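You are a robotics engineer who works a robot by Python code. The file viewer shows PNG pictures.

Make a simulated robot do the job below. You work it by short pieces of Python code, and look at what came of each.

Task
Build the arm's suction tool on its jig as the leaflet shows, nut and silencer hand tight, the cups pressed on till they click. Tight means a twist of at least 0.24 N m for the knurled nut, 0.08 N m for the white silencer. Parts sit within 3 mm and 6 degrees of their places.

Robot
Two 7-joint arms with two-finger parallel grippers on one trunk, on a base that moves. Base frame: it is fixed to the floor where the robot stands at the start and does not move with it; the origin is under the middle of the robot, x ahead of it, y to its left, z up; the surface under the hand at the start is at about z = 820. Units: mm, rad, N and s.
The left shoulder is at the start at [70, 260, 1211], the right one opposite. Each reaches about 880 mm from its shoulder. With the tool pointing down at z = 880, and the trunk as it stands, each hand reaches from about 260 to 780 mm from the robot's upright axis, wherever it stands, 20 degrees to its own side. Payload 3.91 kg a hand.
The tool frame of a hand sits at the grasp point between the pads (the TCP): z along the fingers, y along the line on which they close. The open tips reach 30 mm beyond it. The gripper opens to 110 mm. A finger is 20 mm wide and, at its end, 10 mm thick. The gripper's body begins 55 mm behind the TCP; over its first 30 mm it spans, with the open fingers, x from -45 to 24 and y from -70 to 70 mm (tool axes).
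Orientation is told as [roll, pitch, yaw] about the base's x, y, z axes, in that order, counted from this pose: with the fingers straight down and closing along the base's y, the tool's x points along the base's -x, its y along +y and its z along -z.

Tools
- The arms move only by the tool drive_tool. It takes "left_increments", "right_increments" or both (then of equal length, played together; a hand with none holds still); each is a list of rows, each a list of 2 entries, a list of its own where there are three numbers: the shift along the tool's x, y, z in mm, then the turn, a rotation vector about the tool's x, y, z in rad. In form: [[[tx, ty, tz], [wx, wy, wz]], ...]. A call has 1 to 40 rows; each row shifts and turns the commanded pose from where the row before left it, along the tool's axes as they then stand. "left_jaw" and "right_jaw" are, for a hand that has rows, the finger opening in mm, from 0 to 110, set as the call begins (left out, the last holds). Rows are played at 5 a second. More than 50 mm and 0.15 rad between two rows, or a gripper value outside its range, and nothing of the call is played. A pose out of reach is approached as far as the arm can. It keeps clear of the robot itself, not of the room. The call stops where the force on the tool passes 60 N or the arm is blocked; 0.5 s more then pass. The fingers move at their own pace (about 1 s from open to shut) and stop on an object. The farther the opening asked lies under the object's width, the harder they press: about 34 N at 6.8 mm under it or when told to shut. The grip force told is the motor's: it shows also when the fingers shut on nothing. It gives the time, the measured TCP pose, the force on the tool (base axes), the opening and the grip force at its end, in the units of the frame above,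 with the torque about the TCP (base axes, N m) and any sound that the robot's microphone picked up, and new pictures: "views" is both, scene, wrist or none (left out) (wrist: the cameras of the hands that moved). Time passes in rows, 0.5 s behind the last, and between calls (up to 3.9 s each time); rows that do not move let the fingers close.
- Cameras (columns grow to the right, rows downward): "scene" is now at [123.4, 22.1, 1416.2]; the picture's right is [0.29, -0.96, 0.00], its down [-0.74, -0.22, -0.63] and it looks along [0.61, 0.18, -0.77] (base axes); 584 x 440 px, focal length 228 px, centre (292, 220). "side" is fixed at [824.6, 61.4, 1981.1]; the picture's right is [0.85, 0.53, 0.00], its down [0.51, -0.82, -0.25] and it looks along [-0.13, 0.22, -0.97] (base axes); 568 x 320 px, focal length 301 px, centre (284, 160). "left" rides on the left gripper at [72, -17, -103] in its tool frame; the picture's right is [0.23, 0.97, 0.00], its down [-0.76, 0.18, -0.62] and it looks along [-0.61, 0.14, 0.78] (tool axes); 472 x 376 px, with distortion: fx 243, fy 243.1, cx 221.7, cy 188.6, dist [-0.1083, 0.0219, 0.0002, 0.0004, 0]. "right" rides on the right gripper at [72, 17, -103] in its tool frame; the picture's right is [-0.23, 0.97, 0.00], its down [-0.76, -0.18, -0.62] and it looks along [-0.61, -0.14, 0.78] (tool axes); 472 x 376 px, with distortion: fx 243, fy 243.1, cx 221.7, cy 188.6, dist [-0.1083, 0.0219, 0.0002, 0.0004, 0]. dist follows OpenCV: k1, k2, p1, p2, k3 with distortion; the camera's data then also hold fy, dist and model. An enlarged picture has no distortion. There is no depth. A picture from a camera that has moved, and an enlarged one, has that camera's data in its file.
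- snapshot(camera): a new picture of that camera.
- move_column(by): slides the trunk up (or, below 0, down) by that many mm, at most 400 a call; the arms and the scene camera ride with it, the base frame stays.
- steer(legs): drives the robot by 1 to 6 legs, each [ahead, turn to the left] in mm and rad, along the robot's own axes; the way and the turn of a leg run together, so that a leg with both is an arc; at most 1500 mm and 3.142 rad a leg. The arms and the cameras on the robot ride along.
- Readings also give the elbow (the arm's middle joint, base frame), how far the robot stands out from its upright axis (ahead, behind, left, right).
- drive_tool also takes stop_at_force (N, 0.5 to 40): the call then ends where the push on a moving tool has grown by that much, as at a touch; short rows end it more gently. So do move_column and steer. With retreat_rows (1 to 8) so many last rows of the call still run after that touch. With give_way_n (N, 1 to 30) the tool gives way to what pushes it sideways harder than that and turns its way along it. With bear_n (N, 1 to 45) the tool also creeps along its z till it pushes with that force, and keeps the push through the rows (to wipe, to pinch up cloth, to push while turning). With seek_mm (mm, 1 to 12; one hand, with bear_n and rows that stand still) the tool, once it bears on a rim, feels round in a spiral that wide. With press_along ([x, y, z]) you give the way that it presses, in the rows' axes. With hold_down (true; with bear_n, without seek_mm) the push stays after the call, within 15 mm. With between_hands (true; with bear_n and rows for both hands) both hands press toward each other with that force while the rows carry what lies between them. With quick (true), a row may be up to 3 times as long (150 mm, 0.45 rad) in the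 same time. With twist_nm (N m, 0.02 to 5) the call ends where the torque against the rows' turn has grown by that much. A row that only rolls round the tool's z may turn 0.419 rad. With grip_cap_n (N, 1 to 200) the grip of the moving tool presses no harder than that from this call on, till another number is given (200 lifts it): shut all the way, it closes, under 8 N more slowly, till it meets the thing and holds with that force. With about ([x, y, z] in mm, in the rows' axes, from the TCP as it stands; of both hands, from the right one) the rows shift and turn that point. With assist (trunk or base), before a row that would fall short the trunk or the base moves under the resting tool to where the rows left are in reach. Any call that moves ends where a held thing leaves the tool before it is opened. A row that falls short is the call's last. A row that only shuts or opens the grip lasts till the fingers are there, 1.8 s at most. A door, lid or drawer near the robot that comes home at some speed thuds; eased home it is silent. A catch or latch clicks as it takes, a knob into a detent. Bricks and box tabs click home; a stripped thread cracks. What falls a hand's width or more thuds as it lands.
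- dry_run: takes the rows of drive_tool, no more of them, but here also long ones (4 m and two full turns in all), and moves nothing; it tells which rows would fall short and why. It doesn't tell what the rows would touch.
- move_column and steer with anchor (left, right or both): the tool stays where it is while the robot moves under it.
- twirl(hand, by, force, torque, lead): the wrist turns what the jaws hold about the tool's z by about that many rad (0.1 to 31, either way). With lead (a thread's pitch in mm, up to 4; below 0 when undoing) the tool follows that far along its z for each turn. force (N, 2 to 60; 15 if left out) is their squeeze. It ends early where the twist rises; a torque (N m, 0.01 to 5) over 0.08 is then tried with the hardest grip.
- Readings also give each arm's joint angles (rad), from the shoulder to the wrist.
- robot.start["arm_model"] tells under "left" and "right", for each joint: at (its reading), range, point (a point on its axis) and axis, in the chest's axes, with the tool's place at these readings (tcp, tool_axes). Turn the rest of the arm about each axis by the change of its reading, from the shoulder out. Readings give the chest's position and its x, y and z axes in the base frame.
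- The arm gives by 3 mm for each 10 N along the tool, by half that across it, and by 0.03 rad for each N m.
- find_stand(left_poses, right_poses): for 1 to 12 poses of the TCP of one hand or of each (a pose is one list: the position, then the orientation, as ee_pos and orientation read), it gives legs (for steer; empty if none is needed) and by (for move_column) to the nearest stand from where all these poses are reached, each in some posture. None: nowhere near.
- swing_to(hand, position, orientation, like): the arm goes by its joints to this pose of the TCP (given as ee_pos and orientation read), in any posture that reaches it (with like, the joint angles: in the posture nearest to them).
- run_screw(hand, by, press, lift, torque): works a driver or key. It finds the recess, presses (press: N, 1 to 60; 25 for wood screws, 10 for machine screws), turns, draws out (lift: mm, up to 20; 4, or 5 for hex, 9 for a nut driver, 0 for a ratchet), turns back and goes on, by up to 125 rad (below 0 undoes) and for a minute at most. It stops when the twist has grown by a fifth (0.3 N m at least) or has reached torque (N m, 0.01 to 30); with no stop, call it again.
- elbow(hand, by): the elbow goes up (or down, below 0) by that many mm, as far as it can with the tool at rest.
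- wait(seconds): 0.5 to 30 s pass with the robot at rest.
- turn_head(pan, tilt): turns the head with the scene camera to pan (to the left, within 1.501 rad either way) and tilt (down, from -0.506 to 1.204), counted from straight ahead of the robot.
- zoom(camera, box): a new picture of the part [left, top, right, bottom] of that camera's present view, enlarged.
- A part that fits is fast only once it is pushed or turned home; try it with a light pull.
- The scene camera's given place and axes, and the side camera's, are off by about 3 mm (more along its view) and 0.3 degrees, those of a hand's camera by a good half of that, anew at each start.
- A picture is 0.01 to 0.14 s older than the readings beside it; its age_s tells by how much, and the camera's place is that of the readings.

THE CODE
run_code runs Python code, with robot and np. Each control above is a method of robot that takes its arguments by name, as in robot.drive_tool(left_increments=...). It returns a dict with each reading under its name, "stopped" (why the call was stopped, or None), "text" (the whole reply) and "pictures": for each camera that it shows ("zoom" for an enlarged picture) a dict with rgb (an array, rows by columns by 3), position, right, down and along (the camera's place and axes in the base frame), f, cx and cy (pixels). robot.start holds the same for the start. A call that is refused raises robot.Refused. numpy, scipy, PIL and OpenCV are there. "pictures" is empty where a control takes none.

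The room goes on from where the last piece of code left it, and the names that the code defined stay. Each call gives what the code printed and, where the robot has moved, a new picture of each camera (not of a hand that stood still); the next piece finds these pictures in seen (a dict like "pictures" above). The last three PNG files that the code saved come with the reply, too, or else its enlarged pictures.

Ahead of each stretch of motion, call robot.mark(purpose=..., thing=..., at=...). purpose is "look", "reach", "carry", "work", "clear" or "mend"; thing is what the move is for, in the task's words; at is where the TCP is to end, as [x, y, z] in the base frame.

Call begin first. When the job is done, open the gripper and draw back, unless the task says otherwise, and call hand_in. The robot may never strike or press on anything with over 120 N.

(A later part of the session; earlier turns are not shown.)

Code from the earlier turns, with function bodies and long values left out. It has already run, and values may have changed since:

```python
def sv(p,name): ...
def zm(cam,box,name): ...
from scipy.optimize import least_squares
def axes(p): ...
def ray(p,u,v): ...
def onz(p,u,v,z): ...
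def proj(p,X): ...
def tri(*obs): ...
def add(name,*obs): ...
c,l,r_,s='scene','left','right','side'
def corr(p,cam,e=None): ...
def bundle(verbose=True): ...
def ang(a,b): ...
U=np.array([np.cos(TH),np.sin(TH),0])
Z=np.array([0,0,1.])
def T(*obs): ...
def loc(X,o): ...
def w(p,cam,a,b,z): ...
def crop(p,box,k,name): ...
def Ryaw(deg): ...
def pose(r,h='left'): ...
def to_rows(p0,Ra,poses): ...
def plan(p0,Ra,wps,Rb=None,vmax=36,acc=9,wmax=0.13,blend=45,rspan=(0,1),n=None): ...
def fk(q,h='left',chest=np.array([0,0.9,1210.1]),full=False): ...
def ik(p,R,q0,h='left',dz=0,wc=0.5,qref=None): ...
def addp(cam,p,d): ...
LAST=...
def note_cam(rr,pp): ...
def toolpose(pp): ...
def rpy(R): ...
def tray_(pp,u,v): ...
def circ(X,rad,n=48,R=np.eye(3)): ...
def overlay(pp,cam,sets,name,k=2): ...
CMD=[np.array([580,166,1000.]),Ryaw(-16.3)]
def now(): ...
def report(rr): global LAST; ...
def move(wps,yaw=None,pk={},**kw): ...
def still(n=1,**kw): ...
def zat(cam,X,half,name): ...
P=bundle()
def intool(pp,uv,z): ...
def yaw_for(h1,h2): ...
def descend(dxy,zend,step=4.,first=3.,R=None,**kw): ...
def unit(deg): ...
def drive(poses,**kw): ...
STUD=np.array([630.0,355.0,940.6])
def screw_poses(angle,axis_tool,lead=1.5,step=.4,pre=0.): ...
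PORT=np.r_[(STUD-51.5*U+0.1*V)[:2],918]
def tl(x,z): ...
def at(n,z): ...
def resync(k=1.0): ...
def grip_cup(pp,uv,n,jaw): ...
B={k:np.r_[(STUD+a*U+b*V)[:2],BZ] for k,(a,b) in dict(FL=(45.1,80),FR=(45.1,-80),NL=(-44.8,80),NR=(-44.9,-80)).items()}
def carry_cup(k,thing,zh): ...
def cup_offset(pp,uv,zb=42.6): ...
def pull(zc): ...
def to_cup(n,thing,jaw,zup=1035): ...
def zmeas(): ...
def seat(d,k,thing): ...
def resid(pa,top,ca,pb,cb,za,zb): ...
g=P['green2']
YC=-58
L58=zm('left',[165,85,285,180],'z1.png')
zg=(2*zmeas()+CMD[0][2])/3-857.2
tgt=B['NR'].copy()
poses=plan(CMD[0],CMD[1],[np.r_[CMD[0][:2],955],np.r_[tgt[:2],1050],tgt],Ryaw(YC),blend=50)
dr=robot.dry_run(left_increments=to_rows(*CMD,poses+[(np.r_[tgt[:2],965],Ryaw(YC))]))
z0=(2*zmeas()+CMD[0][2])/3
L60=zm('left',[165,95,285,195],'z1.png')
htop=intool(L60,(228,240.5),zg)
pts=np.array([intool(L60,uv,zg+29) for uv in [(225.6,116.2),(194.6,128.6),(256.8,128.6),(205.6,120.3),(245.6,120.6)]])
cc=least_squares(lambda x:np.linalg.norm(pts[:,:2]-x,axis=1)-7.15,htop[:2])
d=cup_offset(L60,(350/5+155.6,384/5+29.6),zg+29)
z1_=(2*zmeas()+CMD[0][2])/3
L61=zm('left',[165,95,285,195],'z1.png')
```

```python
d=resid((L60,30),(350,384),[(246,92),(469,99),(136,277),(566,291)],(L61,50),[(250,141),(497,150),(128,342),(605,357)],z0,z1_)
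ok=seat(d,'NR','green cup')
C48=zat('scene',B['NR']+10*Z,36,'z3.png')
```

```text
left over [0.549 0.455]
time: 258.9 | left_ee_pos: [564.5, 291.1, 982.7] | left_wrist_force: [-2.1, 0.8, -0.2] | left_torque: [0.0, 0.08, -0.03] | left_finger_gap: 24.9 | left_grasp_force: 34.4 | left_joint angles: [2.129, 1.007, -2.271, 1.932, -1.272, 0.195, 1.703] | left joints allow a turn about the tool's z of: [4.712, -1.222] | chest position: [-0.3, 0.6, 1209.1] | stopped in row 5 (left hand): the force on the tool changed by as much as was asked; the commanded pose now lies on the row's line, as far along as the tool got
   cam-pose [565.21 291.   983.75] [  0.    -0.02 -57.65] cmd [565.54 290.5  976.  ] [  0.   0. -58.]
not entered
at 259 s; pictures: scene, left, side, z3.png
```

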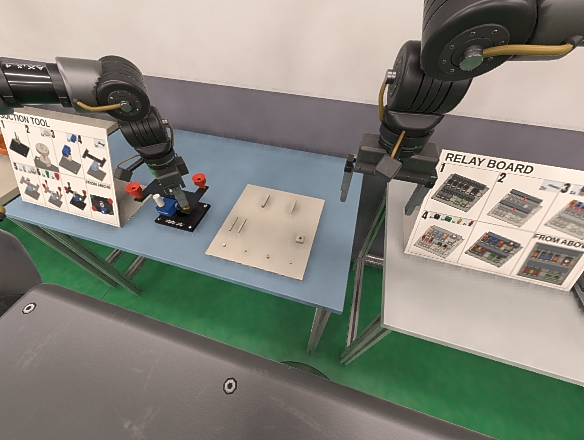

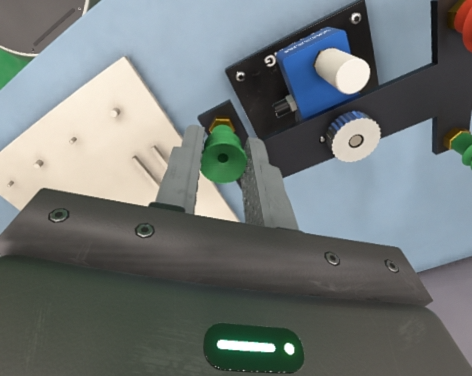

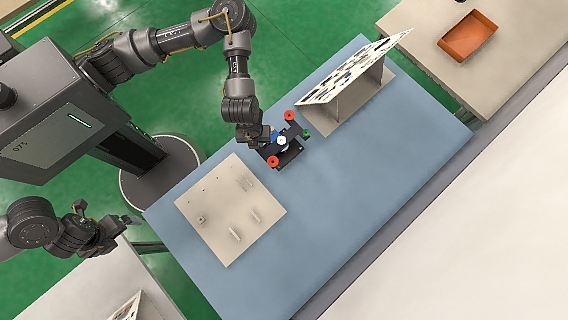

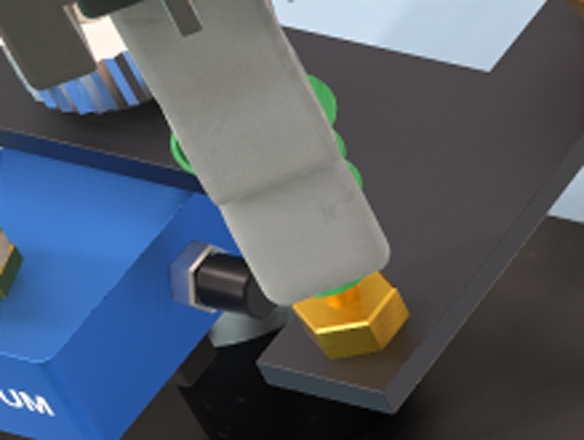

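```python
L62=zm('left',[165,95,285,195],'z2.png'); crop(L62,(156,50,316,150),5,'z1.png')
```

```text
at 259 s; pictures: z2.png, z1.png
```

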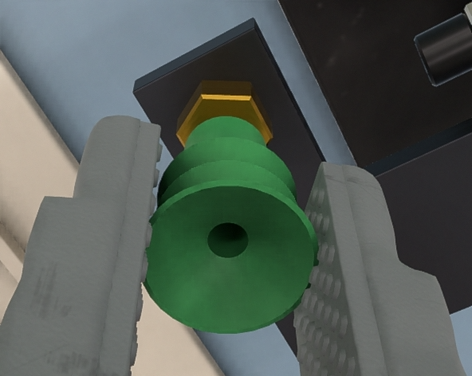

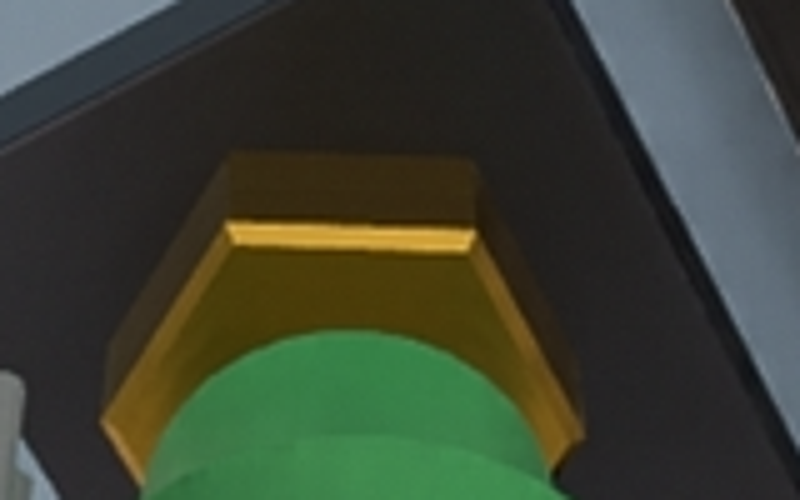

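```python
d=resid((L60,30),(350,384),[(246,92),(469,99),(136,277),(566,291)],(L62,50),[(225,221),(476,230),(100,423),(585,437)],z0,983.1)
print(d)
ok=seat(np.array([-0.7,0.15,0]),'NR','green cup')
C48=zat('scene',B['NR']+10*Z,36,'z3.png')
```

```text
left over [-0.589 -0.169]
[ 0.169 -0.589  0.   ]
time: 260.1 | left_ee_pos: [564.4, 290.1, 977.5] | left_wrist_force: [0.4, 0.4, 2.0] | left_torque: [0.03, 0.01, 0.0] | left_finger_gap: 24.9 | left_grasp_force: 34.3 | left_joint angles: [2.114, 1.009, -2.271, 1.934, -1.262, 0.182, 1.705] | left joints allow a turn about the tool's z of: [4.712, -1.222] | chest position: [0.1, 0.6, 1209.2]
   cam-pose [565.84 290.43 977.9 ] [  0.04  -0.05 -57.6 ] cmd [564.84 290.65 976.  ] [  0.   0. -58.]
time: 261.7 | left_ee_pos: [564.4, 290.9, 974.8] | left_wrist_force: [0.0, 4.3, 22.0] | left_torque: [0.06, 0.02, -0.03] | left_finger_gap: 24.9 | left_grasp_force: 33.9 | left_joint angles: [2.105, 1.009, -2.267, 1.932, -1.26, 0.171, 1.705] | left joints allow a turn about the tool's z of: [4.712, -1.222] | chest position: [-0.8, -1.0, 1209.5] | heard: snap
   cam-pose [562.99 290.55 976.17] [  0.41  -0.18 -57.66] cmd [564.9  290.71 965.5 ] [  0.   0. -58.]
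time: 262.8 | left_ee_pos: [564.6, 291.0, 975.0] | left_wrist_force: [-2.1, -1.1, -7.8] | left_mean force: [-2.03, -1.54, -6.74] | left_torque: [0.01, -0.14, 0.04] | left_finger_gap: 24.9 | left_grasp_force: 34.0 | left_joint angles: [2.11, 1.014, -2.262, 1.941, -1.267, 0.173, 1.709] | left joints allow a turn about the tool's z of: [4.712, -1.222] | chest position: [0.3, -1.0, 1209.9]
   cam-pose [564.31 290.86 977.42] [  0.19  -0.03 -57.66] cmd [564.9  290.71 977.29] [  0.   0. -58.]
at 263 s; pictures: scene, left, side, z3.png
```

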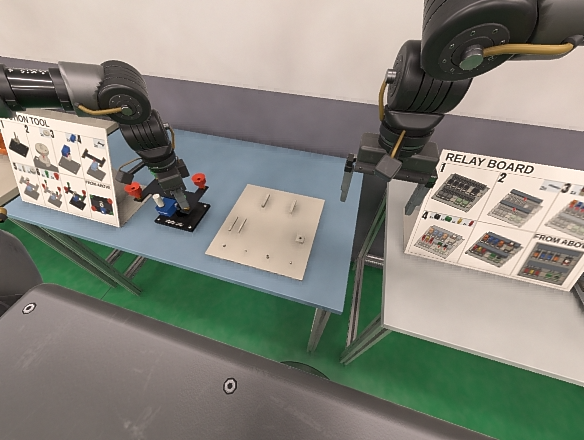

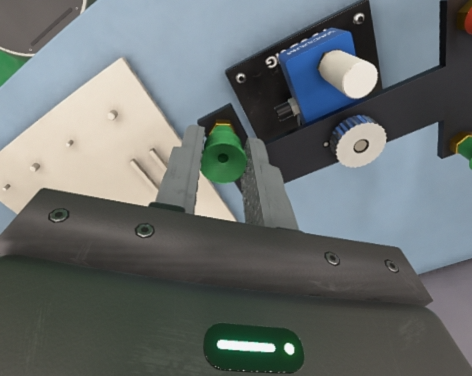

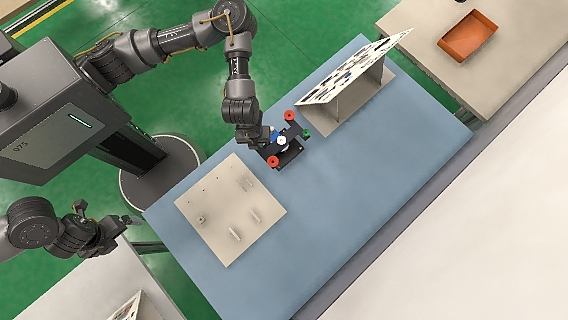

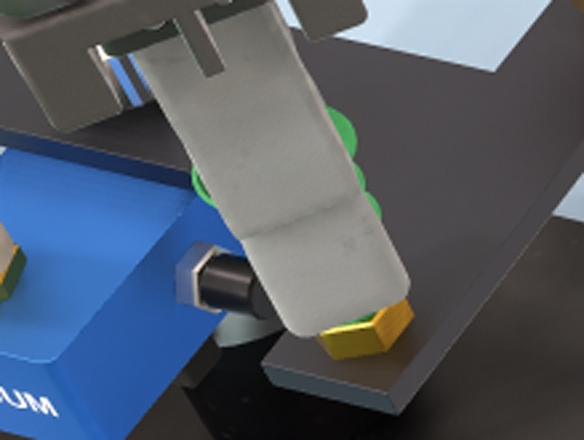

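```python
robot.mark(purpose='clear',thing='suction tool',at=[545,180,1090])
poses=[(CMD[0].copy(),CMD[1].copy())]+plan(CMD[0],CMD[1],[np.r_[CMD[0][:2],1070],[545,180,1090]],blend=45)
dr=robot.dry_run(left_increments=to_rows(*CMD,poses)); print(dr['text'])
assert 'fall short' not in dr['text']
drive(poses,left_jaw=64)
C49=zat('scene',STUD-10*Z,105,'z1.png')
S6=zat('side',STUD,125,'z2.png')
C50=zat('scene',STUD-20*U-10*Z,50,'z3.png')
sets=[circ(np.r_[B[k][:2],966.3],rad,32) for k,rad in (('FL',13.3),('FR',20),('NL',20),('NR',13.3))]+[circ(np.r_[STUD[:2],941],17,24),circ(PORT+39*Z,8.5,16)]
overlay(C49,c,sets,'z1.png'); overlay(S6,s,sets,'z2.png')
```

```text
every row is in reach
time: 266.9 | left_ee_pos: [545.6, 179.9, 1090.5] | left_wrist_force: [0.3, 0.3, 0.5] | left_torque: [0.01, -0.01, 0.01] | left_finger_gap: 64.1 | left_grasp_force: 0.0 | left_joint angles: [2.295, 0.75, -2.15, 2.009, -1.311, 0.433, 2.018] | left joints allow a turn about the tool's z of: [5.061, -0.873] | chest position: [-0.1, -1.2, 1210.3]
   cam-pose [ 545.17  180.71 1090.18] [  0.35  -0.12 -57.62] cmd [ 545.  180. 1090.] [  0.   0. -58.]
at 267 s; pictures: scene, left, side, z3.png, z1.png, z2.png
```

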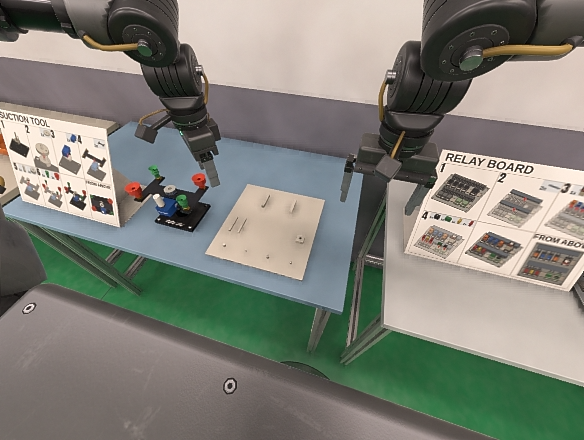

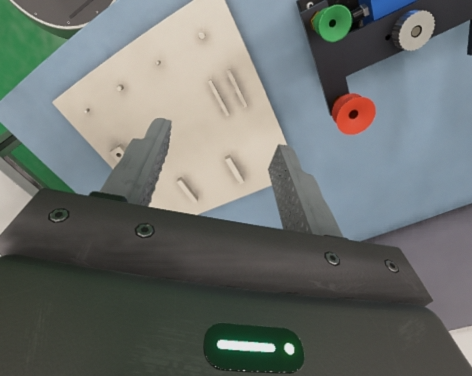

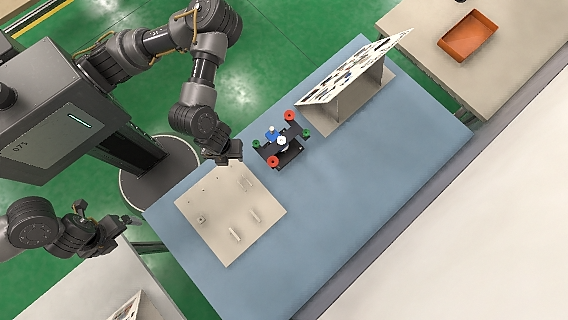

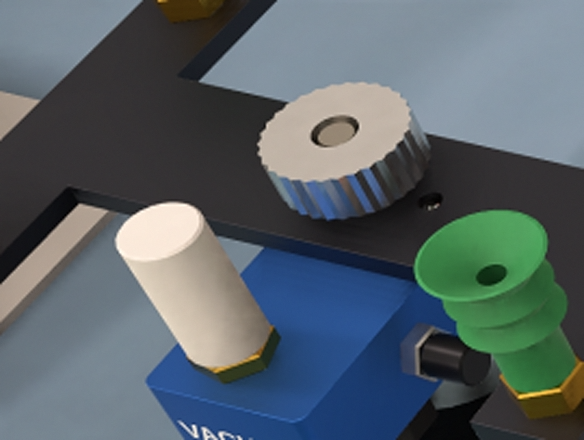

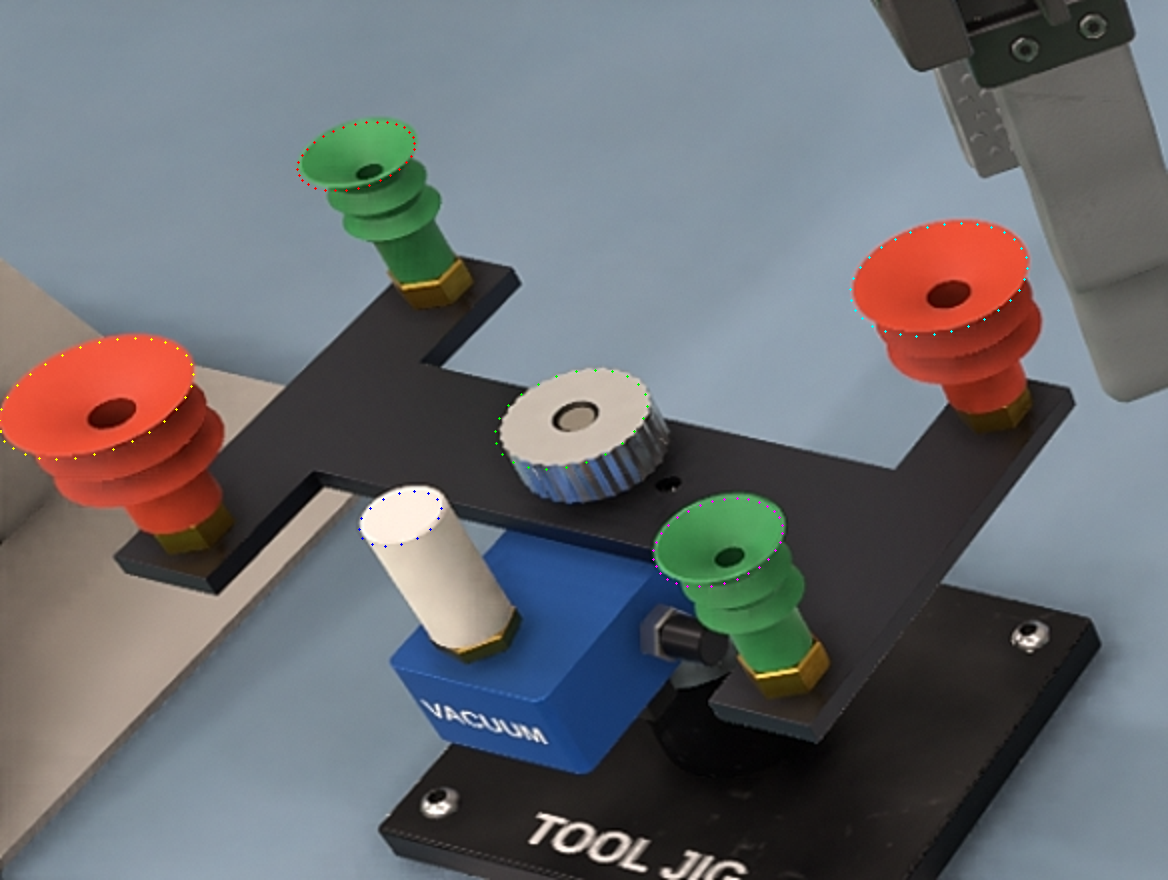

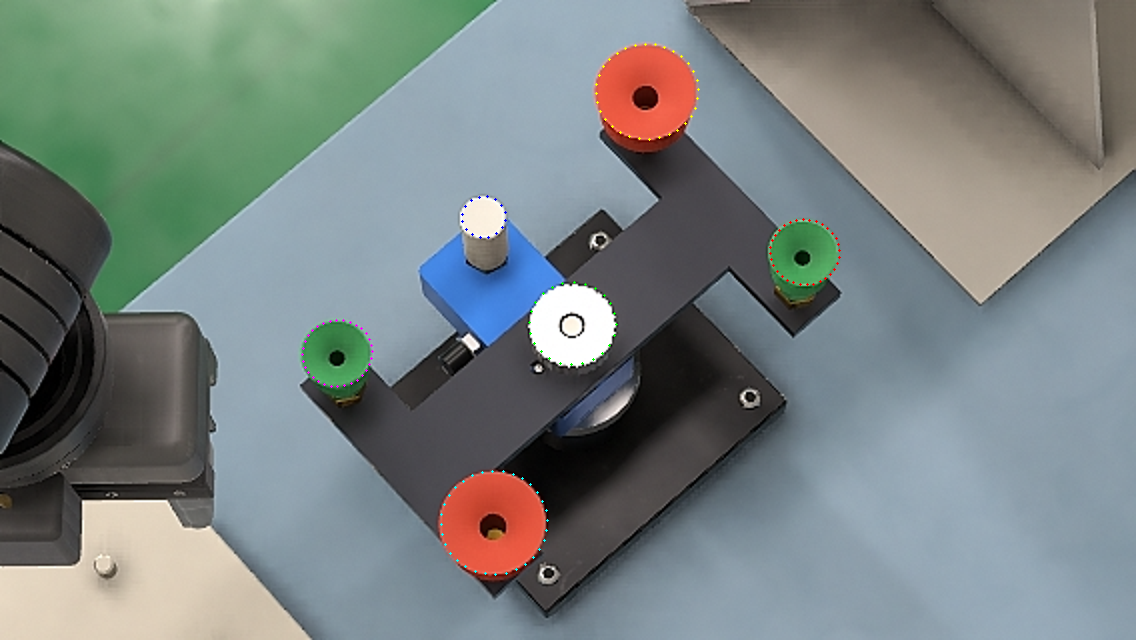

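Request:
hand_in()

```text
Handed in.
```

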